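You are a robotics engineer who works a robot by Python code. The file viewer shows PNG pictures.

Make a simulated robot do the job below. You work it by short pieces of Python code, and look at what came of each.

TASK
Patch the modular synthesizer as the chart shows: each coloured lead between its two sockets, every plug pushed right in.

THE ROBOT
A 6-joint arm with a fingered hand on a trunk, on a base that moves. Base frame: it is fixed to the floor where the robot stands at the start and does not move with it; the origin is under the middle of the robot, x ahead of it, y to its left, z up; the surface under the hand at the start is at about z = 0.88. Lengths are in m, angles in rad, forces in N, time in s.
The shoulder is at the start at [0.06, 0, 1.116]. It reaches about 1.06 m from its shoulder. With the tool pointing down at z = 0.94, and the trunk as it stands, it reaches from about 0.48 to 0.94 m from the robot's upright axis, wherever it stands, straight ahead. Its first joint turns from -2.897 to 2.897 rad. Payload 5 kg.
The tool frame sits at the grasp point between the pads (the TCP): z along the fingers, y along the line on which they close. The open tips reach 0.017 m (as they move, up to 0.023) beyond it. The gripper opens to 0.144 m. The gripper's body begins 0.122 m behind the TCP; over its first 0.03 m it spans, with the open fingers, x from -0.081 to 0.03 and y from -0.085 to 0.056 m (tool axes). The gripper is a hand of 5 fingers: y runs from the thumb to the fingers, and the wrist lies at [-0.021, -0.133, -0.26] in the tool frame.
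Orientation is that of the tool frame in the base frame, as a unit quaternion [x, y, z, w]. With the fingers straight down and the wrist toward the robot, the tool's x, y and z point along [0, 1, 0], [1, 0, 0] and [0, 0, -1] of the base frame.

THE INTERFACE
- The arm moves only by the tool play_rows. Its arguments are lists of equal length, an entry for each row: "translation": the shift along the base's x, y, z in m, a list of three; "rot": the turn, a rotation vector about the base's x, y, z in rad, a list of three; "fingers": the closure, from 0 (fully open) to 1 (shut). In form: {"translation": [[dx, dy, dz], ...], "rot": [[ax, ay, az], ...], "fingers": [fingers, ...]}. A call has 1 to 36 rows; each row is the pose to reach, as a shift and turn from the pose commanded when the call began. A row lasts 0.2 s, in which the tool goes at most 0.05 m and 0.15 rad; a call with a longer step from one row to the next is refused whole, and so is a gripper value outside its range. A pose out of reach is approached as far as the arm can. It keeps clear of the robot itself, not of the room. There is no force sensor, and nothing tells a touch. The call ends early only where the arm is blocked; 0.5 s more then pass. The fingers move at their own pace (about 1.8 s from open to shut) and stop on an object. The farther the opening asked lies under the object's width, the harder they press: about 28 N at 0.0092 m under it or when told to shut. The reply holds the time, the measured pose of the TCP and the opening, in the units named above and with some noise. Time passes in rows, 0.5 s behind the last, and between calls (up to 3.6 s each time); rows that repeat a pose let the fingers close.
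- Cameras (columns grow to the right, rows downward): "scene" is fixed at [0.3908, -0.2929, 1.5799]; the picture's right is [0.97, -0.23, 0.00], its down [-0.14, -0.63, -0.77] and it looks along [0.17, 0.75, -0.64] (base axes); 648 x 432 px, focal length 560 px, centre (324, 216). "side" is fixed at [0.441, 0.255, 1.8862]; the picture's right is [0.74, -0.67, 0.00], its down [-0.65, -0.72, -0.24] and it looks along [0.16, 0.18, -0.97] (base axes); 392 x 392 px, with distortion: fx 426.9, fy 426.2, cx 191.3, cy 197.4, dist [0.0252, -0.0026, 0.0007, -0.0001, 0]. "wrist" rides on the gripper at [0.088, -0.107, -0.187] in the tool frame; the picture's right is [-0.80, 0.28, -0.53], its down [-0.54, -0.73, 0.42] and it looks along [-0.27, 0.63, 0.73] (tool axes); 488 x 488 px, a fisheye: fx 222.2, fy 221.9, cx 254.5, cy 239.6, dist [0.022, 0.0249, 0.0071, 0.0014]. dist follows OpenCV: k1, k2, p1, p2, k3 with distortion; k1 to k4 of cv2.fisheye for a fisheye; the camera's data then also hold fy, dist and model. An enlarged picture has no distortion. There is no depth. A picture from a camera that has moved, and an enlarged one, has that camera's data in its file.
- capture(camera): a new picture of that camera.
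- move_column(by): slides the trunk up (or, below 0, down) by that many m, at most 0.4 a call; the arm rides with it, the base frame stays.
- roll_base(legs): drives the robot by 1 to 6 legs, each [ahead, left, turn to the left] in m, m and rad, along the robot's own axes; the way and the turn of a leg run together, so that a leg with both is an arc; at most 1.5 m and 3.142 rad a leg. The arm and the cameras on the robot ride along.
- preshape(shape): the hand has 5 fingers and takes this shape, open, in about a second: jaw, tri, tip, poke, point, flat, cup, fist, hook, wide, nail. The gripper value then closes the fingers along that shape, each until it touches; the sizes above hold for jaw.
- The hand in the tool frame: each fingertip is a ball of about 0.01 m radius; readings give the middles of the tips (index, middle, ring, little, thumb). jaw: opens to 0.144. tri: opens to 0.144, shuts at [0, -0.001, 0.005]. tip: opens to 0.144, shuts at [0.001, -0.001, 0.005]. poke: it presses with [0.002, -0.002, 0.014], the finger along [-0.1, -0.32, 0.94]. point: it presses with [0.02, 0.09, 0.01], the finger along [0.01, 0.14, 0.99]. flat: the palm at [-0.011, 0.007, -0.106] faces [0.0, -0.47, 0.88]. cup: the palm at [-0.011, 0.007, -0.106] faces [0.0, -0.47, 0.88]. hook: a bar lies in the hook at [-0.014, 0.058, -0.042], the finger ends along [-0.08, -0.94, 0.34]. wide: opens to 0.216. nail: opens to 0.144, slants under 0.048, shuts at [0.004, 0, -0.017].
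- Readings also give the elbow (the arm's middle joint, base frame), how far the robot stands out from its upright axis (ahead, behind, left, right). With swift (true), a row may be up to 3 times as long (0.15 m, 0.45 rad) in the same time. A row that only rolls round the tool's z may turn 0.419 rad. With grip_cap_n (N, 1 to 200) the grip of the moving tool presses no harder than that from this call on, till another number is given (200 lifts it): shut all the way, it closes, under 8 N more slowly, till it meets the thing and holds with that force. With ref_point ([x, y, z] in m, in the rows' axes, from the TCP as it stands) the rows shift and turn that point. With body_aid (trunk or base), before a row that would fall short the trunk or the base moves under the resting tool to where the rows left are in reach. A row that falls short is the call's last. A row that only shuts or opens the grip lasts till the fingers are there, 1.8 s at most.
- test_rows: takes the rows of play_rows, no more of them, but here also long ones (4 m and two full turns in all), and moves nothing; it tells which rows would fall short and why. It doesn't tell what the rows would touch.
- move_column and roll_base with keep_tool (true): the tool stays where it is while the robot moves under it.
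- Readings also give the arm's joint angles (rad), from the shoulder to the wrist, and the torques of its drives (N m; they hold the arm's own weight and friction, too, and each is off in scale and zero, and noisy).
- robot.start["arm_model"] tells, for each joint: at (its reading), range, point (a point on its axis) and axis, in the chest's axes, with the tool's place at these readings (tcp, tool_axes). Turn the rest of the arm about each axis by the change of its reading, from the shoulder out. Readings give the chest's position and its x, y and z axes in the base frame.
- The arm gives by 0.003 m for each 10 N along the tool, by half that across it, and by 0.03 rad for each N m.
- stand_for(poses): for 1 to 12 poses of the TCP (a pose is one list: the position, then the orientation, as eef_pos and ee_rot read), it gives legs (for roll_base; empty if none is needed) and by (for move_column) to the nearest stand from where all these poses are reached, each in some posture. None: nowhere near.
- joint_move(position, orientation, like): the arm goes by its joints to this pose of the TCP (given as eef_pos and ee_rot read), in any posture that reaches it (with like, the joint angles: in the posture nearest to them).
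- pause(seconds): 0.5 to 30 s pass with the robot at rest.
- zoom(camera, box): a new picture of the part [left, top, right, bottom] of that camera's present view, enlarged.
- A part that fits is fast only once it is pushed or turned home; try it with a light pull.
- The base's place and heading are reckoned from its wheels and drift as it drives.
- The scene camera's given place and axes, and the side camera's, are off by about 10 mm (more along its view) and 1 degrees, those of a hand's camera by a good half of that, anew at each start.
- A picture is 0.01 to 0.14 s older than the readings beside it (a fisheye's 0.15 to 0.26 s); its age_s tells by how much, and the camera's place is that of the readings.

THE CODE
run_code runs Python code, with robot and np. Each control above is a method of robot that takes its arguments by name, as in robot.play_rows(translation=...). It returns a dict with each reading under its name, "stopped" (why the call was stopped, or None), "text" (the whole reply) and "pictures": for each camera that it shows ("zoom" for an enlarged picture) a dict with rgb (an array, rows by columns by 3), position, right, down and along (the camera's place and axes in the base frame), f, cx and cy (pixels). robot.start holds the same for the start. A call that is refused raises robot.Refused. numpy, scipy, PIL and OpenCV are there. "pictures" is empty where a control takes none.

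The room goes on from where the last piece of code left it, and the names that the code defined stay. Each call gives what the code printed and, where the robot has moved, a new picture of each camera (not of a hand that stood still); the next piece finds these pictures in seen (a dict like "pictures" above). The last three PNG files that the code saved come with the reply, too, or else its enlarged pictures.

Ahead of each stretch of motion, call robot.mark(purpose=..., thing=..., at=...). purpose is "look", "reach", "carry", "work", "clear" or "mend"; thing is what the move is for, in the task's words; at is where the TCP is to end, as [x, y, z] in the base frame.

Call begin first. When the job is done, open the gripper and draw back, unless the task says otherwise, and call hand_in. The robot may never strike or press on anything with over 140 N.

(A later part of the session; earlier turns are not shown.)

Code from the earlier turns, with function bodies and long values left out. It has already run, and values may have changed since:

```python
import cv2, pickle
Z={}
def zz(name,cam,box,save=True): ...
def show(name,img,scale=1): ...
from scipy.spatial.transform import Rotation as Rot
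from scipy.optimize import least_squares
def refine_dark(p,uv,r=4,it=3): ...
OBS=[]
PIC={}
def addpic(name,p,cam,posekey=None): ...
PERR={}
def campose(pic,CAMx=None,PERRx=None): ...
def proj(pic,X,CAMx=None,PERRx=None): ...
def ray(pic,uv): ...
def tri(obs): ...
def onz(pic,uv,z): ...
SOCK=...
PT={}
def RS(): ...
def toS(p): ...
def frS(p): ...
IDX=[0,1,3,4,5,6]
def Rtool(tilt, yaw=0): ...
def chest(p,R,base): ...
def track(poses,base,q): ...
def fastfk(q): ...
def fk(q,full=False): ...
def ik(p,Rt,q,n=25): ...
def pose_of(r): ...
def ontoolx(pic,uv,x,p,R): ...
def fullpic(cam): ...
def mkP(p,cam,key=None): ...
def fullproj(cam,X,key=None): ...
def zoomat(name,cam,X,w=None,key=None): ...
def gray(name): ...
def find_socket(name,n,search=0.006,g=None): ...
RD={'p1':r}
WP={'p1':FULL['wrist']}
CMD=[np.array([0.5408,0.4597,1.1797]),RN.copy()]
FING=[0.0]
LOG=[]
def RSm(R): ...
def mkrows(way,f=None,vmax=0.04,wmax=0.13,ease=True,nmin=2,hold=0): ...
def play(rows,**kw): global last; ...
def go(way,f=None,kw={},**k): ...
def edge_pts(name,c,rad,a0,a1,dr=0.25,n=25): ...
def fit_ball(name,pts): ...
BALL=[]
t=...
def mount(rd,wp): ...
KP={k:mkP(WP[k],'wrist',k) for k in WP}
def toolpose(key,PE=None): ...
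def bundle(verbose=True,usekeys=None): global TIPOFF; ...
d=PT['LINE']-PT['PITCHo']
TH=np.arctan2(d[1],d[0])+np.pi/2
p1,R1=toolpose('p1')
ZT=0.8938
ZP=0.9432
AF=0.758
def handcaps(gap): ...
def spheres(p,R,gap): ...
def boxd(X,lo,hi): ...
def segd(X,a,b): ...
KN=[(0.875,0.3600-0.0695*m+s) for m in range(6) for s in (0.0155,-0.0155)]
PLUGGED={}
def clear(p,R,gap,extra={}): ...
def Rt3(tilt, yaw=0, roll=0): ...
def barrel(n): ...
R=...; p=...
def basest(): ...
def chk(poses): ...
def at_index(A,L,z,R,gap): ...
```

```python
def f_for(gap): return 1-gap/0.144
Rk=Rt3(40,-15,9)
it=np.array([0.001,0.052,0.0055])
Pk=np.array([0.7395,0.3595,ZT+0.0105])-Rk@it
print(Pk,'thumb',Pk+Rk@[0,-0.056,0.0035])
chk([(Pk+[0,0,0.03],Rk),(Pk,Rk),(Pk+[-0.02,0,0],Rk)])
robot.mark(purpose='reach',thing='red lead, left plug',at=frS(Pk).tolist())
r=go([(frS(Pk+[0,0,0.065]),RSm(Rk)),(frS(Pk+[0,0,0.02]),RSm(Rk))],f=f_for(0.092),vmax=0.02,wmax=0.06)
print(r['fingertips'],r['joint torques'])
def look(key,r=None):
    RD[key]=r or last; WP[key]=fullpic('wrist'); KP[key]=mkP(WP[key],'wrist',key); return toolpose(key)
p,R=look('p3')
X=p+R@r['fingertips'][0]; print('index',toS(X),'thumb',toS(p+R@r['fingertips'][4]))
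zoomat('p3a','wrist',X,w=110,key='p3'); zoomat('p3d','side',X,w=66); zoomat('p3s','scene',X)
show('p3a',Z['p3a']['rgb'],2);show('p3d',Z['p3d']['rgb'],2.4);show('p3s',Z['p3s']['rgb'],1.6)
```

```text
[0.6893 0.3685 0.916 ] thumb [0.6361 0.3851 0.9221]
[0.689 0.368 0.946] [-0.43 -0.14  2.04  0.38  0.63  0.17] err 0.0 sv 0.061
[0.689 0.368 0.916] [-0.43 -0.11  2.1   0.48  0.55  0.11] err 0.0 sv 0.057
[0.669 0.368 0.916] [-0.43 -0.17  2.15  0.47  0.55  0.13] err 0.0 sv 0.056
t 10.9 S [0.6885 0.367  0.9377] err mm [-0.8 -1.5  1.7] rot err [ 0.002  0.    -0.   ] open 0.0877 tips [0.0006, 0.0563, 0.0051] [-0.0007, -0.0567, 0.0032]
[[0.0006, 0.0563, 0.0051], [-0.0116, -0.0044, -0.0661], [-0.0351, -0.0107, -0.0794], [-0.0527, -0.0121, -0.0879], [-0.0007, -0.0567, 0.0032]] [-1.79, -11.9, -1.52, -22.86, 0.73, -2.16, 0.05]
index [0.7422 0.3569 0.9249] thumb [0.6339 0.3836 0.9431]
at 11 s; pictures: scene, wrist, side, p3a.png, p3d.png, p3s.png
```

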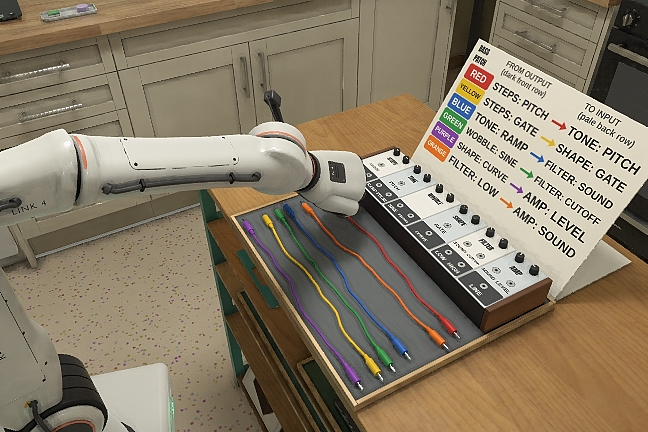

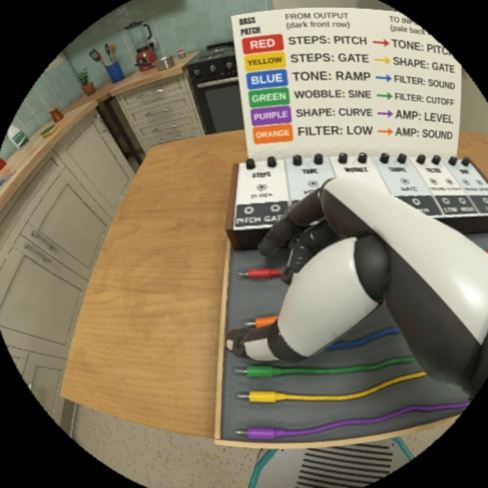

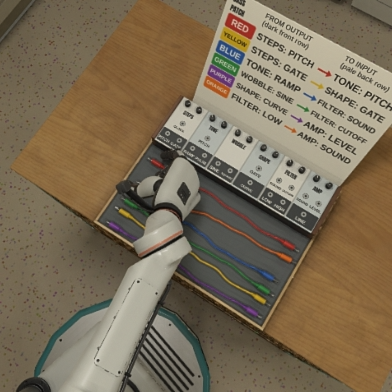

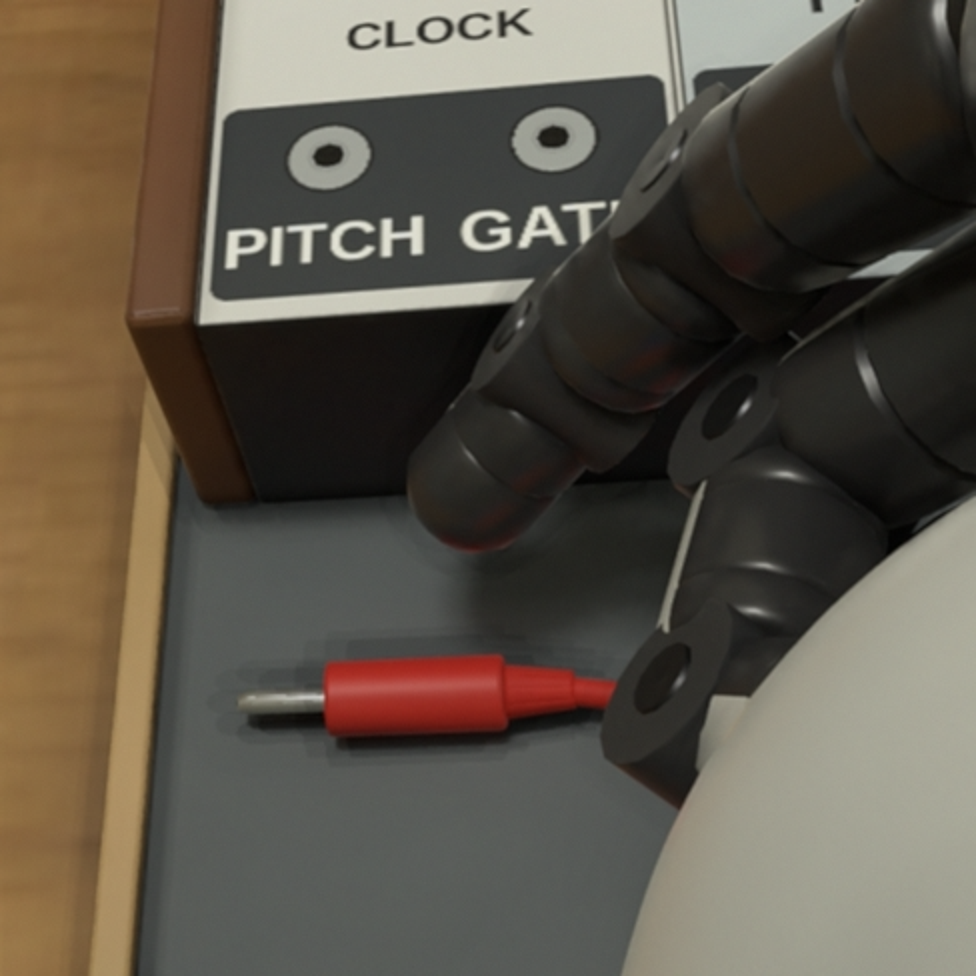

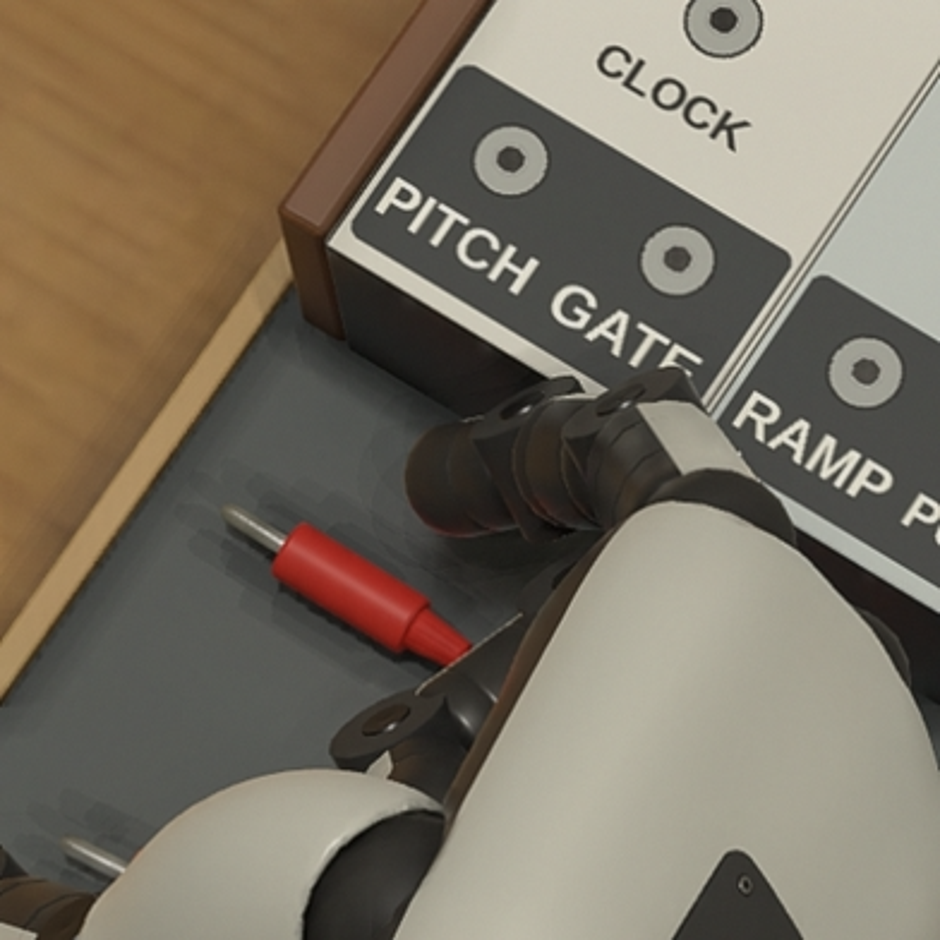

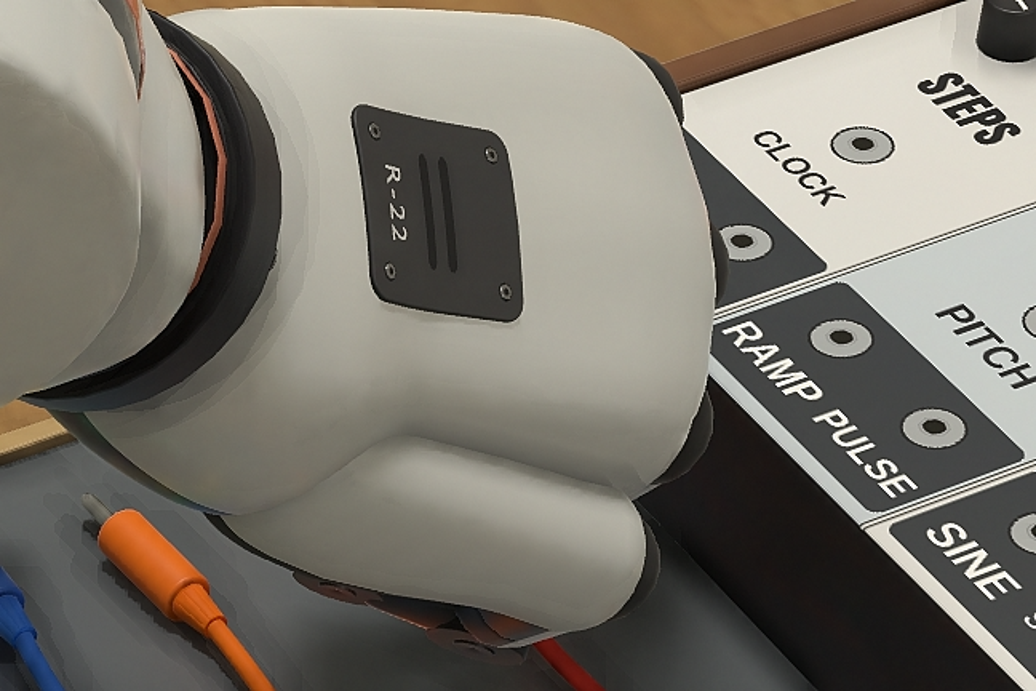

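```python
def addsockets(name,thr=0.93,search=0.005,sig=0.4):
    g=gray(name); out=[]
    for n in SOCK:
        f=find_socket(name,n,search,g)
        if f and f[1]>thr: OBS.append((name,n,f[0],sig)); out.append((n,round(f[1],2),np.round(toS(f[2])[:2]*1000,1).tolist()))
    return out
print(addsockets('p3a'))
zoomat('p3b','wrist',PT['LOW'],w=110,key='p3'); print(addsockets('p3b'))
zoomat('p3c','wrist',PT['CLOCK'],w=110,key='p3'); print(addsockets('p3c'))
OBS.append(('p3a','rLt',np.array((238,704))/2,1.0)); OBS.append(('p3a','rLe',np.array((574,690))/2,1.0))
for name,s,c,rad,a0,a1,key,fi in [('p3a',2,(478,482),69,40,200,'p3',0),('p3d',2.4,(461,481),56,90,250,'p3',0)]:
    pts=edge_pts(name,np.array(c)/s,rad/s,a0,a1,0.12); cc,ang,e=fit_ball(name,pts)
    p,R=toolpose(key); X=p+R@RD[key]['fingertips'][fi]; dist=np.linalg.norm(X-campose(name)[1])
    print(name,cc*s,'r',round(dist*np.sin(ang),4),round(e,2),(cc-proj(name,X))*dist/PIC[name]['f']*1000); BALL.append((name,key,fi,cc))
s=bundle()
p,R=toolpose('p3')
for n,a,b in [('idxPIP',(662,158),(621,402)),('idxDIP',(512,325),(524,402)),('midDIP',(664,678),(386,719))]:
    X=tri([('p3a',np.array(a)/2),('p3d',np.array(b)/2.4)]); print(n,R.T@(X-p),toS(X))
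print('index',toS(p+R@RD['p3']['fingertips'][0]),toS(PT['rLt']),toS(PT['rLe']),toS(PT['PITCHo']))
zpl=(PT['rLt'][2]+PT['rLe'][2])/2
for uv in [(238,704),(326,700),(505,693),(574,690),(415,658),(417,735)]: print(toS(onz('p3a',np.array(uv)/2,zpl)))
```

```text
[('PITCHo', 0.97, [1.0, -0.3]), ('GATEo', 0.96, [0.9, -0.2])]
[('SGATE', 0.95, [0.3, 0.4]), ('CURVE', 0.98, [0.4, 0.6]), ('FSOUND', 0.95, [0.1, 0.7]), ('CUTOFF', 0.94, [0.0, 0.9]), ('LOW', 0.96, [0.2, 0.8]), ('HIGH', 0.96, [0.1, 1.1]), ('LINE', 0.96, [-0.0, 1.4])]
[('PITCHo', 0.97, [0.9, -0.4]), ('GATEo', 0.96, [0.8, -0.3]), ('CLOCK', 0.94, [0.9, -0.4])]
p3a [475.9198 475.5875] r 0.0101 0.8 [-0.3337 -0.7124]
p3d [460.3864 478.5568] r 0.0092 0.24 [-1.5601  1.0755]
cost 34.950004734790376 418 tipoff [-0.0001 -0.      0.0005]
scene [-0.0035 -0.0028 -0.0038 -0.007  -0.0033  0.0101]
side [ 0.0003  0.0031  0.0022 -0.0018  0.0028  0.0049]
wrist [-0.0039 -0.0005  0.0064  0.0012  0.0099 -0.0076]
p0 [-0.0007  0.0031 -0.0014  0.0004 -0.0012 -0.0046]
p1 [ 0.0008 -0.0003  0.0005 -0.0003 -0.0003 -0.0005]
p2 [-0.      0.0003 -0.0004  0.0005  0.0001  0.0002]
p3 [-0.0007 -0.0001  0.0004 -0.0008  0.0002  0.0011]
s1 0.07; s2 0.03; c 0.04; w2 0.08; w3 0.06; d 0.11; e 0.04; s3 0.37; w4 0.56; b 0.53; a 0.22; w5 0.41; p1a 0.07; p1b 0.54; p2a 0.06; p2b 0.36; p3a 0.38; p3b 0.03; p3c 0.15; 
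balls mm [[0.0, -1.1], [0.0, 0.1], [-0.5, 0.1], [0.5, -0.3], [-0.3, 0.1], [-0.4, 0.0], [0.1, 0.8], [0.4, -0.2]]
sd wrist [0.0007 0.0008 0.0009 0.0019 0.0018 0.0023] sd socket [0.0007 0.0007 0.0011]
idxPIP [ 0.018   0.0645 -0.0514] [0.7514 0.3303 0.9776]
idxDIP [ 0.0126  0.0646 -0.0148] [0.7518 0.3505 0.9466]
midDIP [-0.0031  0.0062 -0.0437] [0.6901 0.3351 0.9674]
index [0.7414 0.357  0.9252] [0.7216 0.395  0.8983] [0.7213 0.3458 0.8985] [0.7874 0.3763 0.9426]
[0.7218 0.3952 0.8984]
[0.7217 0.3821 0.8984]
[0.7214 0.3559 0.8984]
[0.7214 0.346  0.8984]
[0.7278 0.369  0.8984]
[0.7155 0.3687 0.8984]
at 11 s; pictures: 053_zoom.png, 054_zoom.png
```

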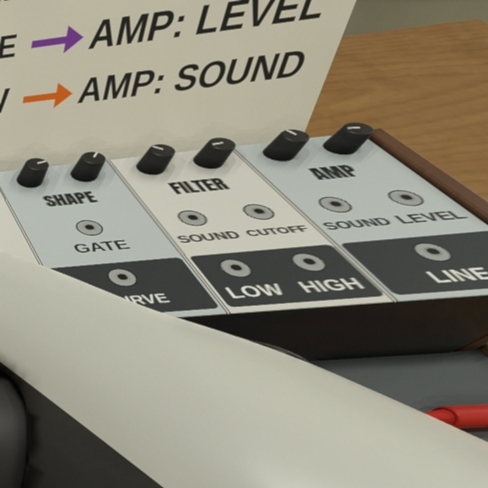

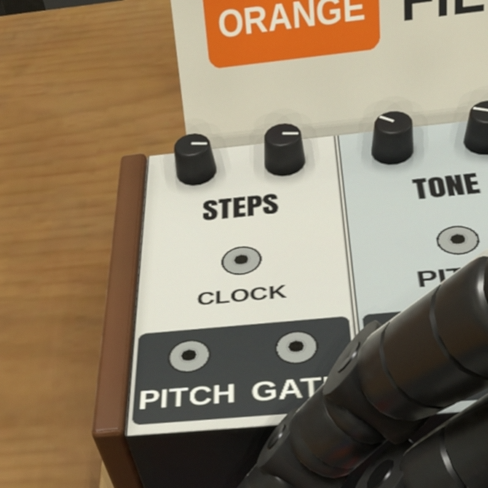

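```python
ZT=0.8927; ZP=0.9426; AF=0.759
def truepose(key):
    p,R=toolpose(key); return toS(p),RS().T@R
def cmd_for(key,pS,RS_):
    """command pose that brings the true pose (as seen at key) to pS,RS_"""
    p,R=toolpose(key); c=CK[key]
    return frS(pS)+(c[0]-p), RSm(RS_)@R.T@c[1]
CK={'p3':(CMD[0].copy(),CMD[1].copy())}
def look(key,r=None):
    RD[key]=r or last; WP[key]=fullpic('wrist'); KP[key]=mkP(WP[key],'wrist',key); CK[key]=(CMD[0].copy(),CMD[1].copy()); return toolpose(key)
it=np.array(RD['p3']['fingertips'][0])
Rk=Rt3(40,-17,7.5)
W=[cmd_for('p3',np.array(x)-Rk@it,Rk) for x in [(0.7372,0.359,0.918),(0.7362,0.359,0.9032),(0.719,0.359,0.9032)]]
robot.mark(purpose='work',thing='red lead, left plug: draw it away from the synth',at=W[-1][0].tolist())
r=go(W,vmax=0.005,wmax=0.02)
print(r['joint torques'])
p,R=look('p4'); X=p+R@r['fingertips'][0]; print('index',toS(X))
zoomat('p4a','wrist',X,w=110,key='p4'); zoomat('p4d','side',X,w=66)
show('p4a',Z['p4a']['rgb'],2);show('p4d',Z['p4d']['rgb'],2.4)
```

```text
t 13.6 S [0.6683 0.3714 0.916 ] err mm [ 1.3 -1.2  3.4] rot err [-0.002 -0.011 -0.   ] open 0.0944 tips [-0.0001, 0.0562, 0.0057] [0.0004, -0.0581, 0.0038]
[-2.32, -8.93, -1.27, -17.75, 0.18, -0.97, -0.07]
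index [0.7207 0.3587 0.9056]
at 14 s; pictures: scene, wrist, side, p4a.png, p4d.png
```

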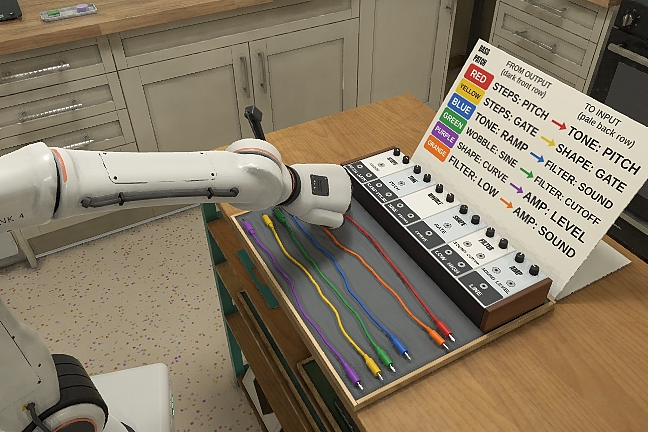

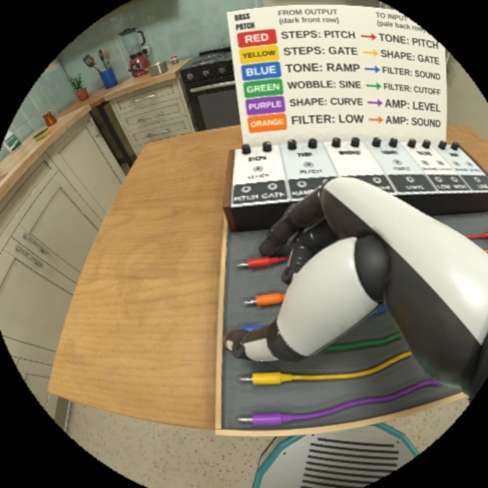

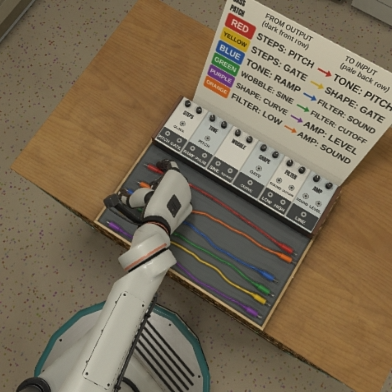

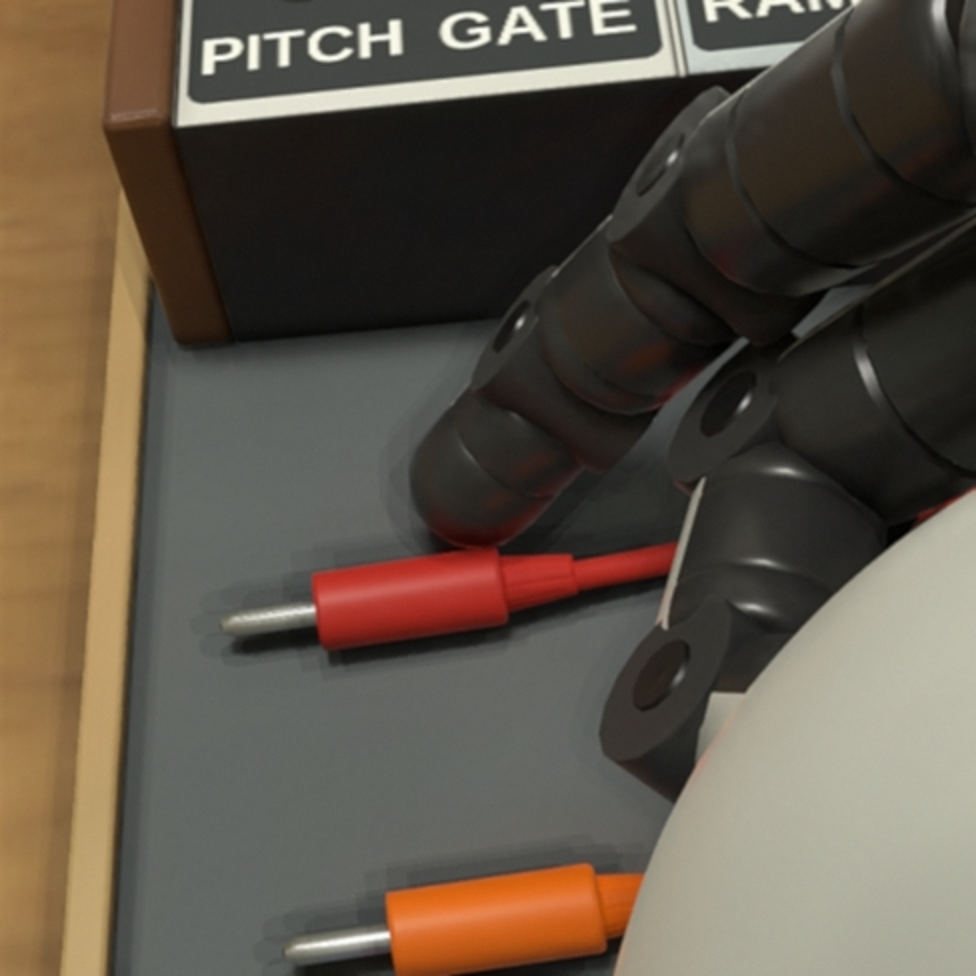

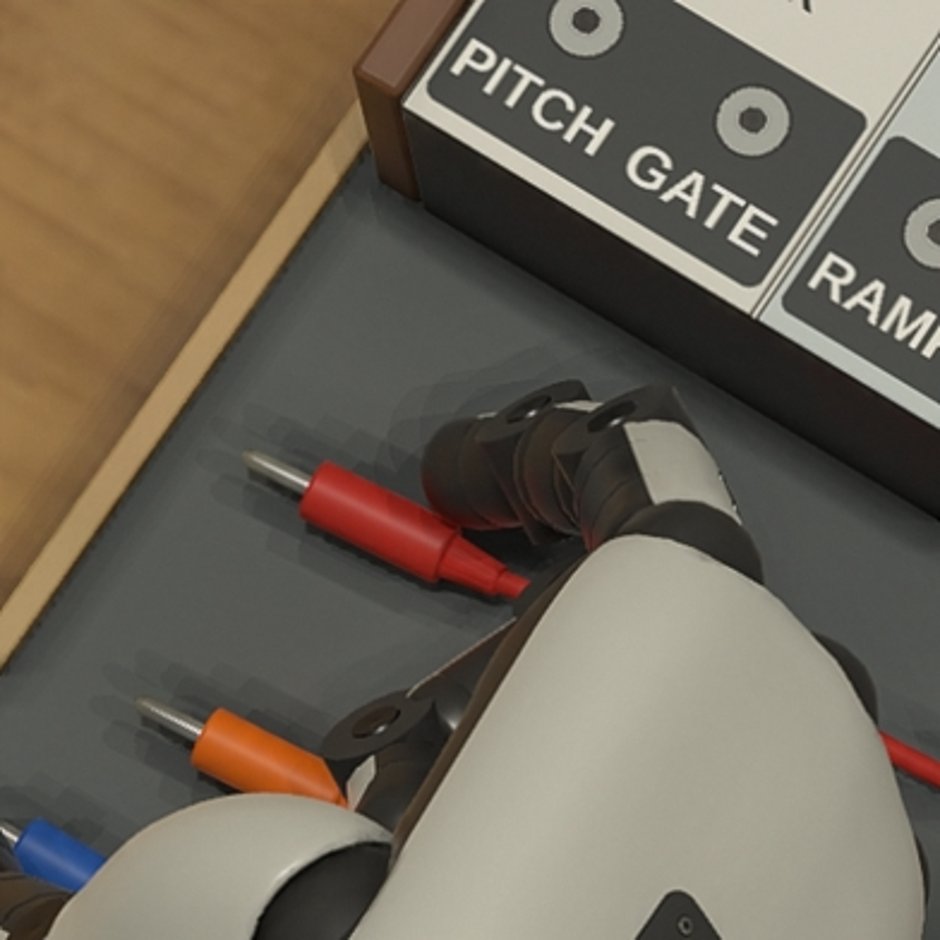

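```python
def refine_pose(key,verbose=True,near=None,names=None,w=110):
    """fit this pose's error from the sockets seen by the wrist camera"""
    obs=[]
    p=WP[key]; uv=fullproj('wrist',np.array([PT[n] for n in SOCK]),key)
    todo=[i for i in range(len(SOCK)) if np.hypot(uv[i,0]-p['cx'],uv[i,1]-p['cy'])<235 and not handmask(uv[i]) and SOCK[i] not in PLUGGED]
    k=0; done=set()
    todo.sort(key=lambda i:np.linalg.norm(PT[SOCK[i]]-p['position']))
    while todo and k<3:
        i=todo[0]; nm=f'{key}z{k}'; k+=1
        grp=[j for j in todo if np.abs(uv[j]-uv[i]).max()<w*0.7]
        zoomat(nm,'wrist',np.mean([PT[SOCK[j]] for j in grp],axis=0),w=w,key=key); g=gray(nm)
        for j in range(len(SOCK)):
            if SOCK[j] in done or SOCK[j] in PLUGGED: continue
            f=find_socket(nm,SOCK[j],0.006,g)
            if f and f[1]>0.92: obs.append((nm,SOCK[j],f[0],0.4)); done.add(SOCK[j])
        todo=[j for j in todo if j not in grp and SOCK[j] not in done]
    if not obs: print('no sockets'); return obs
    def res(x):
        r=[(proj(o[0],PT[o[1]],None,{key:x})-o[2])/0.3 for o in obs]
        return np.r_[np.concatenate(r),x/np.array([.001]*3+[.002]*3)]
    s=least_squares(res,np.zeros(6),x_scale=0.001,loss='soft_l1',f_scale=2); PERR[key]=s.x; SOBS[key]=obs
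    if verbose: print(key,[o[1] for o in obs],'perr mm',np.round(s.x*1000,1),'rms px',round(0.3*np.sqrt((s.fun[:-6]**2).mean()),2))
    return obs
SOBS={}
from matplotlib.path import Path as MPath
HM=MPath([(488,250),(400,205),(345,178),(322,186),(325,215),(335,238),(300,265),(278,305),(285,345),(330,345),(385,305),(420,360),(488,400)])
def handmask(uv): return HM.contains_point(uv)
refine_pose('p4')
p,R=toolpose('p4'); X=p+R@RD['p4']['fingertips'][0]; print('index',toS(X))
t=tri([('p4a',np.array((221,626))/2),('p4d',np.array((242,457))/2.4)]); e=tri([('p4a',np.array((575,573))/2),('p4d',np.array((503,582))/2.4)])
print(toS(t),toS(e),np.linalg.norm(t-e))
for pic,s,a,b in [('p4a',2,(221,626),(575,573)),('p4d',2.4,(242,457),(503,582))]: print(toS(onz(pic,np.array(a)/s,0.8984)),toS(onz(pic,np.array(b)/s,0.8984)))
zoomat('p4s','scene',PT['rRe']); zoomat('p4e','side',PT['rRe'],w=66)
show('p4s',Z['p4s']['rgb'],1.6);show('p4e',Z['p4e']['rgb'],2.4)
```

```text
Traceback (most recent call last):
  File "code27", line 26, in <module>
    from matplotlib.path import Path as MPath
ModuleNotFoundError: No module named 'matplotlib'
at 14 s; pictures: none, as the robot has not moved
```

```python
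HM=np.array([(488,250),(400,205),(345,178),(322,186),(325,215),(335,238),(300,265),(278,305),(285,345),(330,345),(385,305),(420,360),(488,400)],np.float32)
def handmask(uv): return cv2.pointPolygonTest(HM,(float(uv[0]),float(uv[1])),False)>0
refine_pose('p4')
p,R=toolpose('p4'); X=p+R@RD['p4']['fingertips'][0]; print('index',toS(X))
t=tri([('p4a',np.array((221,626))/2),('p4d',np.array((242,457))/2.4)]); e=tri([('p4a',np.array((575,573))/2),('p4d',np.array((503,582))/2.4)])
print(toS(t),toS(e),np.linalg.norm(t-e))
for pic,s,a,b in [('p4a',2,(221,626),(575,573)),('p4d',2.4,(242,457),(503,582))]: print(toS(onz(pic,np.array(a)/s,0.8984)),toS(onz(pic,np.array(b)/s,0.8984)))
zoomat('p4s','scene',PT['rRe']); zoomat('p4e','side',PT['rRe'],w=66)
show('p4s',Z['p4s']['rgb'],1.6);show('p4e',Z['p4e']['rgb'],2.4)
```

```text
p4 ['PITCHo', 'GATEo', 'CLOCK', 'TPITCH', 'RAMP', 'SQUARE', 'SGATE', 'CURVE', 'FSOUND', 'CUTOFF', 'LOW', 'HIGH', 'ASOUND', 'LINE'] perr mm [ 0.5 -0.8  0.2 -1.3  0.3 -0.7] rms px 0.07
index [0.7209 0.3574 0.9058]
[0.7028 0.3937 0.9026] [0.7088 0.3452 0.8985] 0.049110300020011904
[0.7053 0.3949 0.8984] [0.7091 0.3454 0.8984]
[0.7036 0.3946 0.8984] [0.7087 0.3449 0.8984]
at 14 s; pictures: p4s.png, p4e.png
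```

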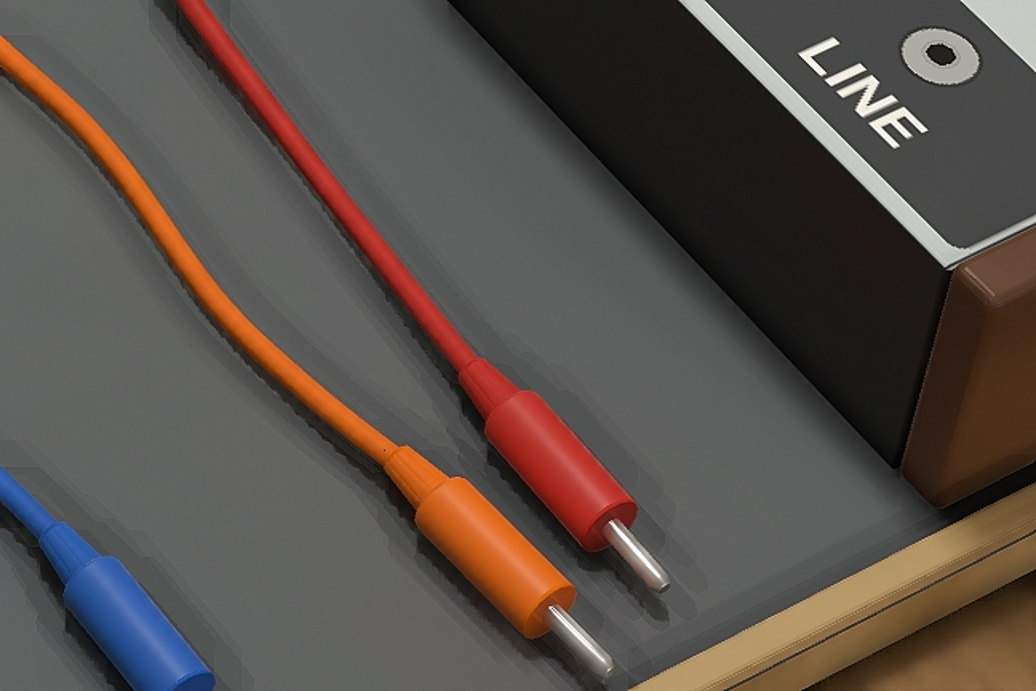

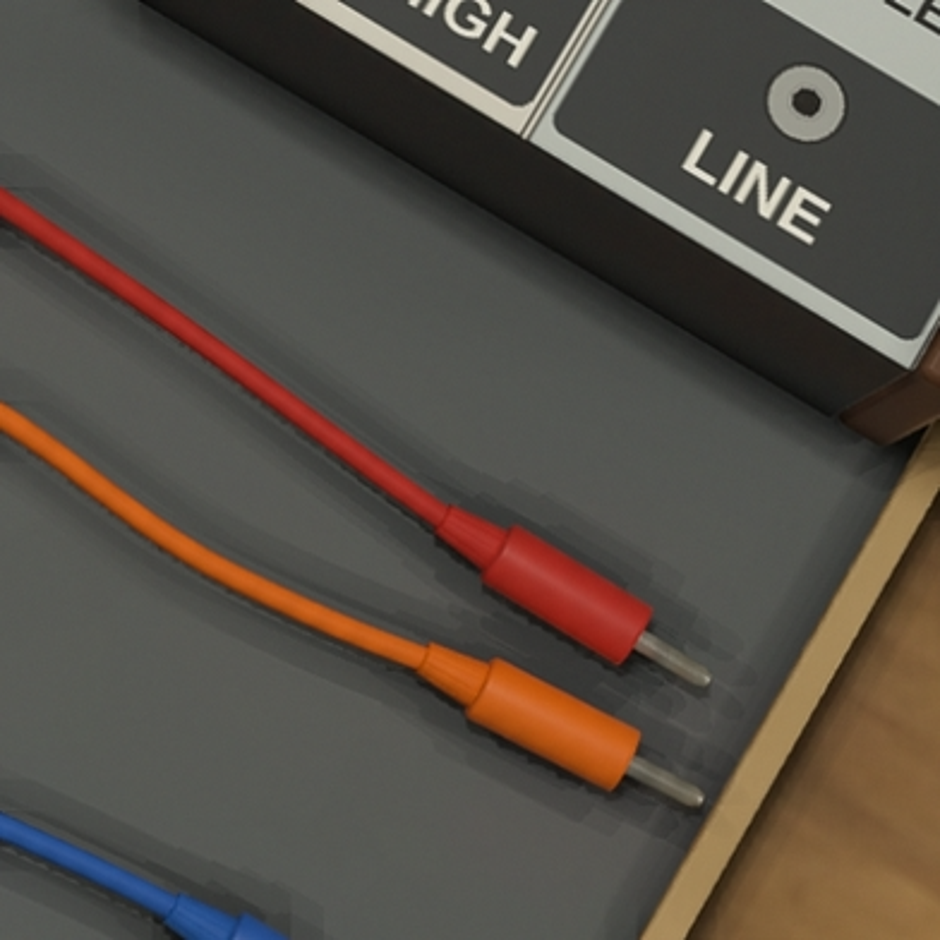

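```python
def jac(r,off=(0,0,0)):
    q=np.array(r['joint angles']); p,R,pts,axs=fk(q,True); x=p+R@np.array(off)
    return np.cross(axs,x-pts).T,axs.T
def dforce(r1,r0,off=(0,0,0)):
    Jv,Jw=jac(r1,off); dt=(np.array(r1['joint torques'])-np.array(r0['joint torques']))[IDX]
    w=1/np.array([0.4,0.5,0.4,0.12,0.12,0.08])
    F=np.linalg.lstsq(-Jv.T*w[:,None],dt*w,rcond=None)[0]
    return toS(F),dt+Jv.T@F
print(dforce(RD['p4'],RD['p3'],RD['p4']['fingertips'][0]))
print(dforce(RD['p3'],RD['p2'],RD['p4']['fingertips'][0]))
for k in ['p2','p3','p4']:
    p,R=toolpose(k); c=CK.get(k,(LOG[0][1],LOG[0][2])); print(k,toS(p-c[0])*1000,toS(Rot.from_matrix(R@c[1].T).as_rotvec()),RD[k]['joint angles'])
```

```text
(array([2.7935, 0.5609, 5.8069]), array([-0.2902, -0.4305,  0.5051,  0.0009, -0.101 ,  0.0014]))
(array([ 0.794 ,  0.1479, -0.418 ]), array([-0.1679, -0.0292, -0.0722, -0.0588, -0.0122, -0.0118]))
p2 [-0.812  -0.5929  0.3654] [-0.0001  0.004  -0.0051] [-0.398, -0.164, 0.0, 1.997, 0.461, 0.599, 0.016]
p3 [-2.0757 -0.973   1.4515] [ 0.0026 -0.0012  0.001 ] [-0.422, -0.138, 0.0, 2.065, 0.419, 0.611, 0.147]
p4 [-0.0269 -2.2275  4.3149] [-0.0032 -0.0111 -0.0022] [-0.469, -0.204, 0.0, 2.189, 0.412, 0.469, 0.248]
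at 14 s; pictures: none, as the robot has not moved
```

```python
PC=np.array([0.0005,-0.0005,0.0037])
def pinch(X,R): return np.array(X)-R@PC
def f_for(gap): return 1-gap/0.1475
pS,RS4=truepose('p4')
CK['p3']=CK['p3']
Rg=Rt3(40,2,0)
W1=[(CMD[0]+frS([-0.0065,0,0.002]),CMD[1].copy())]
rows1=mkrows(W1,vmax=0.004,nmin=3)
robot.mark(purpose='work',thing='red lead, left plug: draw it away from the synth',at=W1[0][0].tolist())
r=play(rows1)
up=(CMD[0]+frS([0.001,0,0.017]),CMD[1].copy())
hv=cmd_for('p3',pinch((0.699,0.363,0.926),Rg),Rg)
rows=mkrows([up,hv],vmax=0.008,wmax=0.055)
n=len(rows['rot']); print(n)
rows['fingers']=[FING[0]]+[f_for(0.019)]*(n-1)
robot.mark(purpose='reach',thing='red lead, left plug',at=frS([0.699,0.363,0.908]).tolist())
r=play(rows); print(r['joint torques'])
look('p5'); refine_pose('p5'); p,R=toolpose('p5'); X=p+R@PC; print('pinch',toS(X))
zoomat('p5a','wrist',X-[0,0,0.01],w=100,key='p5'); zoomat('p5d','side',X,w=66)
show('p5a',Z['p5a']['rgb'],2);show('p5d',Z['p5d']['rgb'],2.4)
```

```text
t 15.2 S [0.6602 0.3718 0.9174] err mm [-0.3 -0.8  2.8] rot err [-0.003 -0.004 -0.004] open 0.0921 tips [-0.0001, 0.0558, 0.0054] [0.0004, -0.0581, 0.0038]
11
t 18.1 S [0.7014 0.359  0.9282] err mm [-0.2 -2.2  1.1] rot err [-0.001  0.002  0.001] open 0.0195 tips [0.0006, 0.0183, 0.005] [0.0002, -0.0211, 0.0042]
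[-1.63, -12.97, -1.23, -22.19, 1.67, -0.07, -0.03]
p5 ['PITCHo', 'CLOCK', 'FSOUND', 'CUTOFF'] perr mm [-1.7  0.4  1.   0.7  1.3 -2.7] rms px 0.13
pinch [0.6993 0.3627 0.9259]
at 18 s; pictures: scene, wrist, side, p5a.png, p5d.png
```

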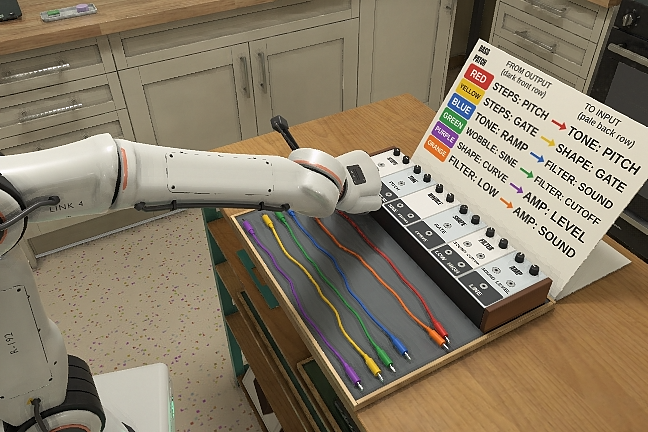

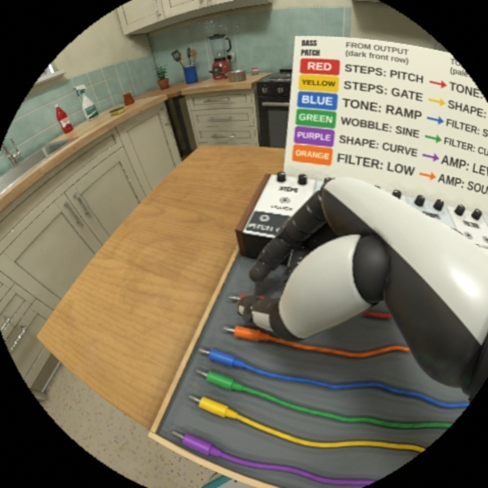

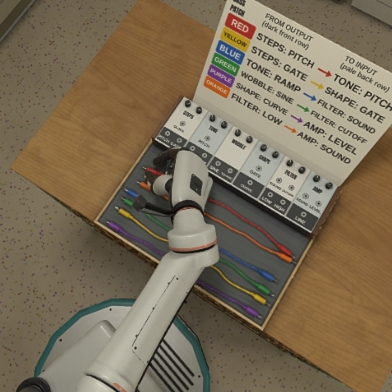

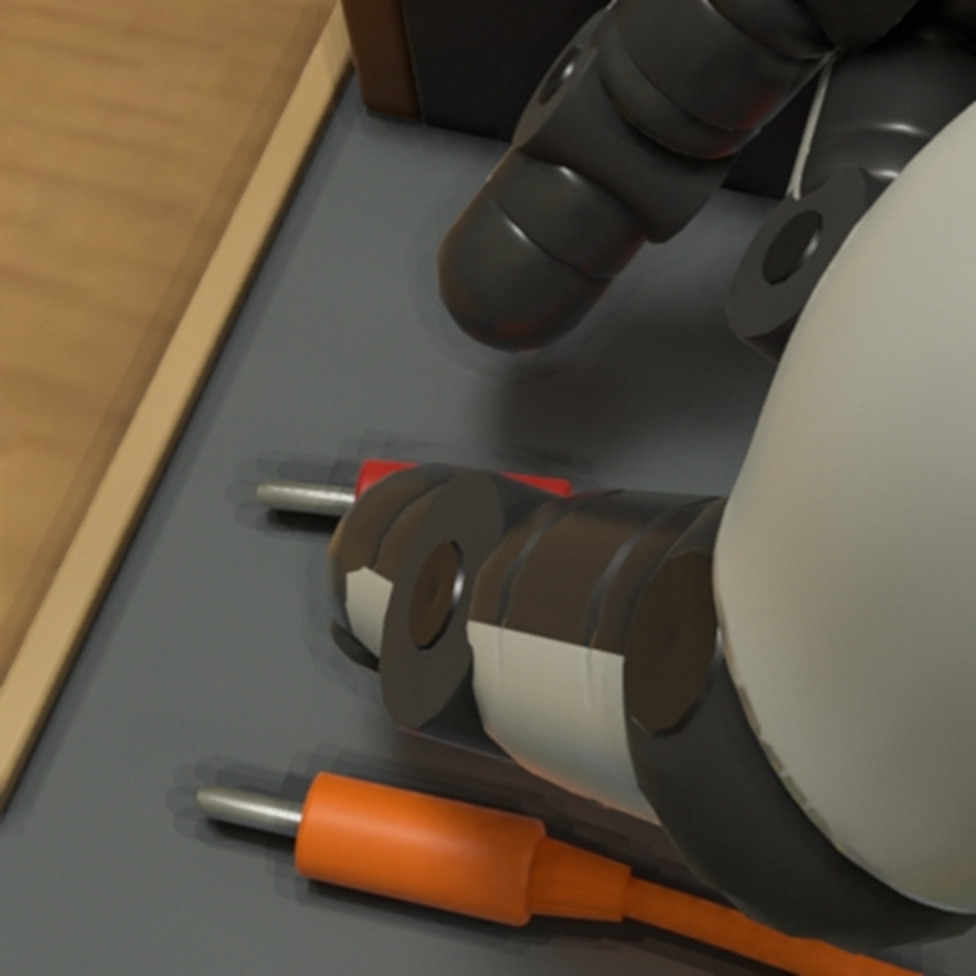

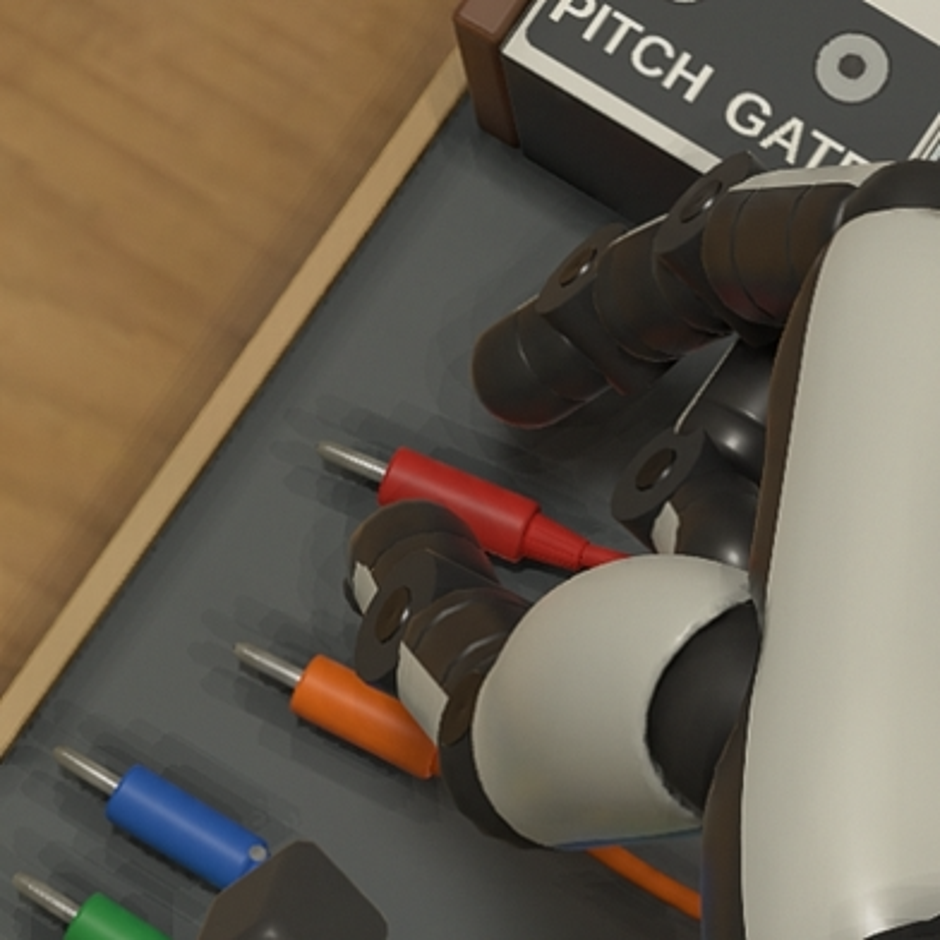

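```python
ZA=0.8984
t=toS(onz('p5d',np.array((319,449))/2.4,ZA)); e=toS(onz('p5d',np.array((585,555))/2.4,ZA)); print(t,e,np.degrees(np.arctan2(*(-(t-e)[:2]*[1,-1]))))
print(toS(tri([('p5d',np.array((319,449))/2.4),('p5a',np.array((257,492))/2)])), toS(onz('p5a',np.array((257,492))/2,ZA)))
p,R=toolpose('p5')
for n,a,b in [('idxDIP',(560,76),(579,264)),('thIP',(436,594),(392,614)),('midDIP',(792,247),(655,469))]:
    X=tri([('p5a',np.array(a)/2),('p5d',np.array(b)/2.4)]); print(n,R.T@(X-p),toS(X))
print('PIP',ontoolx('p5d',np.array((702,203))/2.4,0.017,p,R))
u=(e-t)/np.linalg.norm(e-t); G=t+0.031*u; print(G)
for yaw in (2,4,6,8):
    Rg=Rt3(40,yaw,0); print(yaw,clear(pinch([G[0],G[1],0.9058],Rg),Rg,0.019,{'or':barrel('oL')}))
```

```text
[0.6949 0.3932 0.8984] [0.7032 0.3448 0.8984] 9.756762324289056
[0.6946 0.3931 0.8995] [0.695  0.3937 0.8984]
idxDIP [ 0.0111  0.0345 -0.0107] [0.7343 0.3627 0.9438]
thIP [ 0.0105 -0.0328 -0.0205] [0.6673 0.3539 0.9509]
midDIP [-0.0043  0.0074 -0.0422] [0.7082 0.3299 0.9581]
PIP [ 0.017   0.0443 -0.0483]
[0.7001 0.3627 0.8984]
2 {'synth': (np.float64(0.3), 'i2'), 'tray': (np.float64(11.1), 'l2'), 'knob': (np.float64(107.6), 'i2'), 'or': (np.float64(4.6), 't1')}
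4 {'synth': (np.float64(-0.5), 'i2'), 'tray': (np.float64(11.1), 'l2'), 'knob': (np.float64(106.6), 'i2'), 'or': (np.float64(4.8), 't1')}
6 {'synth': (np.float64(-1.3), 'i2'), 'tray': (np.float64(11.1), 'l2'), 'knob': (np.float64(105.8), 'i2'), 'or': (np.float64(4.9), 't1')}
8 {'synth': (np.float64(-2.0), 'i2'), 'tray': (np.float64(11.1), 'l2'), 'knob': (np.float64(104.8), 'r3'), 'or': (np.float64(5.1), 't1')}
at 18 s; pictures: none, as the robot has not moved
```

```python
Rg=Rt3(40,4,0)
tg=cmd_for('p5',pinch((0.6985,0.3628,0.9055),Rg),Rg)
robot.mark(purpose='reach',thing='red lead, left plug',at=tg[0].tolist())
r=go([tg],f=f_for(0.0148),vmax=0.007,wmax=0.03)
F,res=dforce(r,RD['p5'],PC); print('F',F,res)
look('p6'); refine_pose('p6'); p,R=toolpose('p6'); X=p+R@PC; print('pinch',toS(X))
zoomat('p6a','wrist',X,w=82,key='p6'); zoomat('p6d','side',X,w=66)
show('p6a',Z['p6a']['rgb'],2);show('p6d',Z['p6d']['rgb'],2.4)
```

```text
t 19.6 S [0.6988 0.36   0.9097] err mm [-2.2 -1.3  3.1] rot err [-0.003 -0.    -0.006] open 0.0144 tips [0.0016, 0.0166, 0.006] [0.0005, -0.0181, 0.0041]
F [-1.529  -0.1762  4.2262] [ 0.2503 -0.4913  0.9884  0.1727 -0.0559  0.0459]
p6 ['PITCHo', 'CLOCK', 'SGATE', 'FSOUND'] perr mm [-0.9  0.9  0.7  0.3  0.3 -0.1] rms px 0.07
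pinch [0.6974 0.3627 0.9078]
at 20 s; pictures: scene, wrist, side, p6a.png, p6d.png
```

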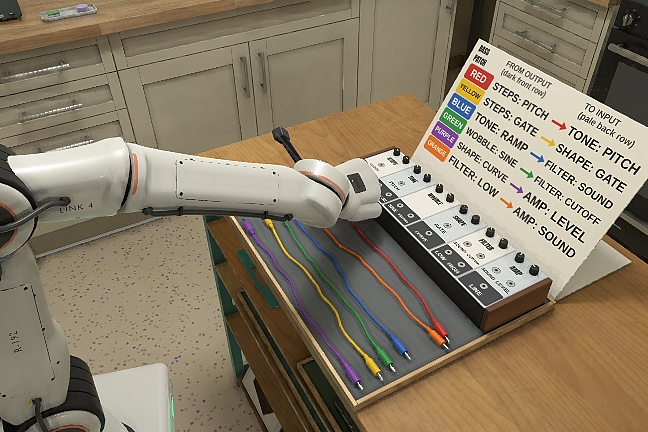

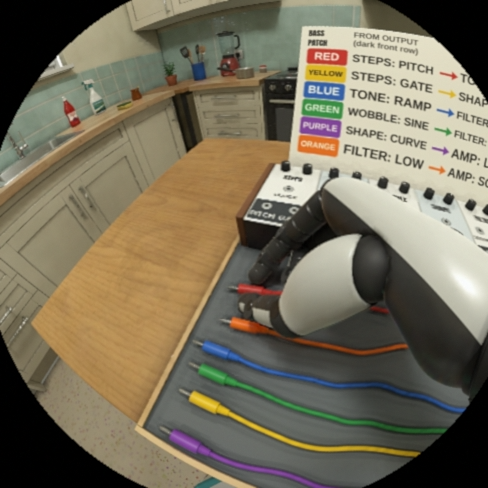

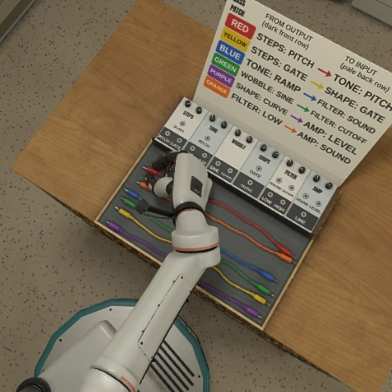

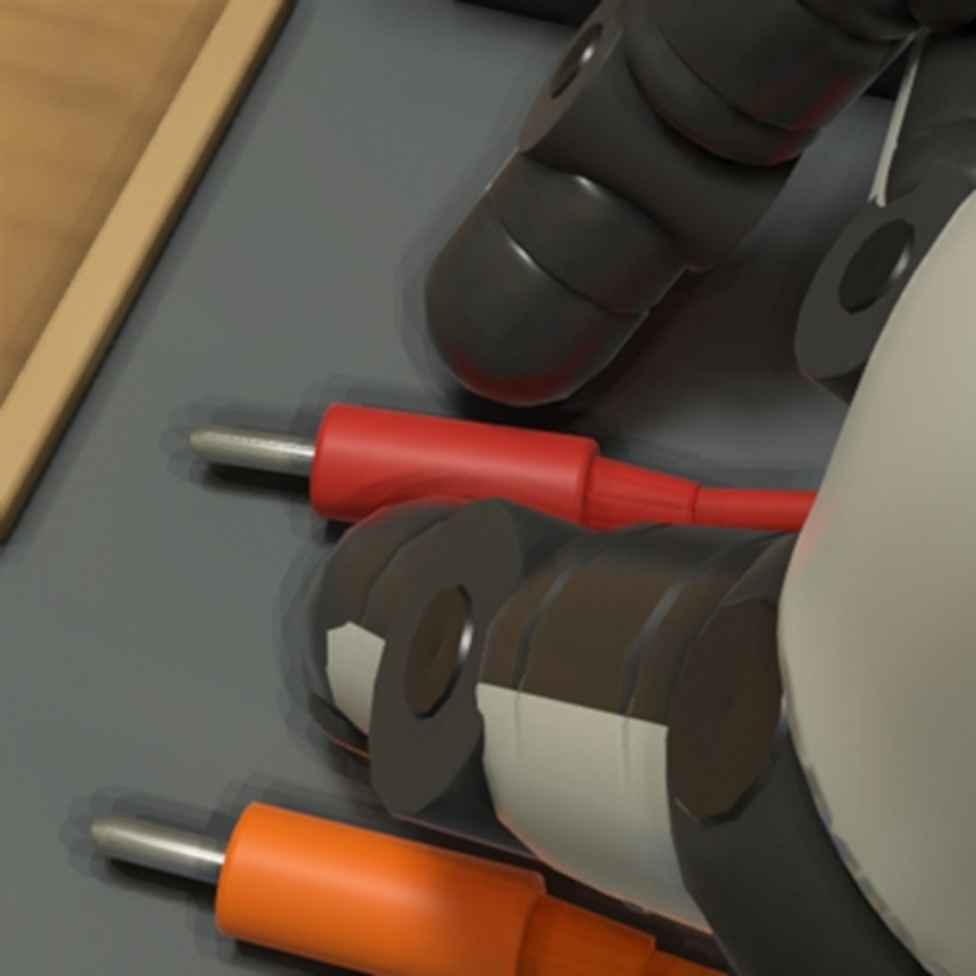

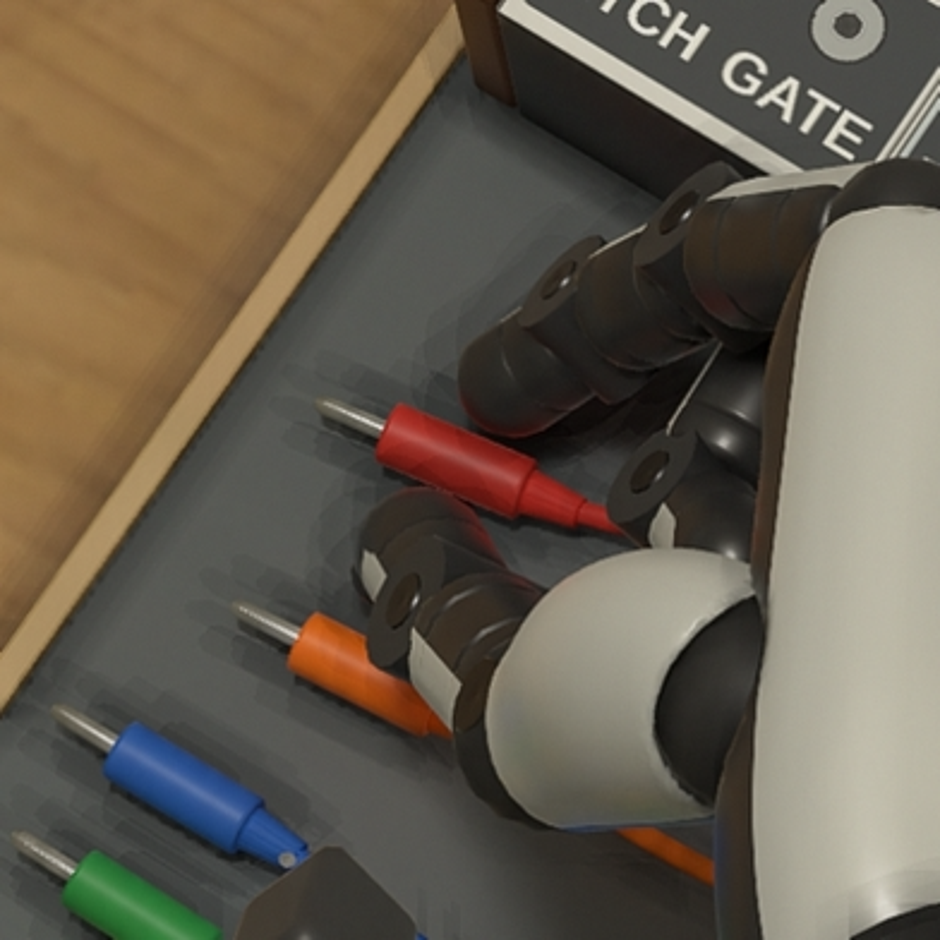

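```python
robot.mark(purpose='reach',thing='red lead, left plug',at=CMD[0].tolist())
r=play(dict(translation=[[0,0,0]]*2,rot=[[0,0,0]]*2,fingers=[1.0]*2),grip_cap_n=15)
F,res=dforce(r,RD['p5'],PC); print('F',F,res)
look('p7'); refine_pose('p7'); p,R=toolpose('p7'); X=p+R@PC; print('pinch',toS(X))
zoomat('p7a','wrist',X,w=82,key='p7'); zoomat('p7d','side',X,w=66)
show('p7a',Z['p7a']['rgb'],2);show('p7d',Z['p7d']['rgb'],2.4)
```

```text
t 21.1 S [0.6991 0.3603 0.9094] err mm [-1.9 -1.   2.8] rot err [-0.001  0.002 -0.001] open 0.002 tips [0.0017, 0.0099, 0.0048] [0.0011, -0.0119, 0.0047]
F [1.5859 0.8819 3.209 ] [ 0.3681 -0.0836  0.6606  0.1573  0.0001  0.0043]
p7 ['PITCHo', 'CLOCK', 'SGATE', 'FSOUND'] perr mm [-0.8  0.3  0.6 -1.4 -0.1 -0.5] rms px 0.1
pinch [0.6973 0.3625 0.9078]
at 22 s; pictures: scene, wrist, side, p7a.png, p7d.png
```

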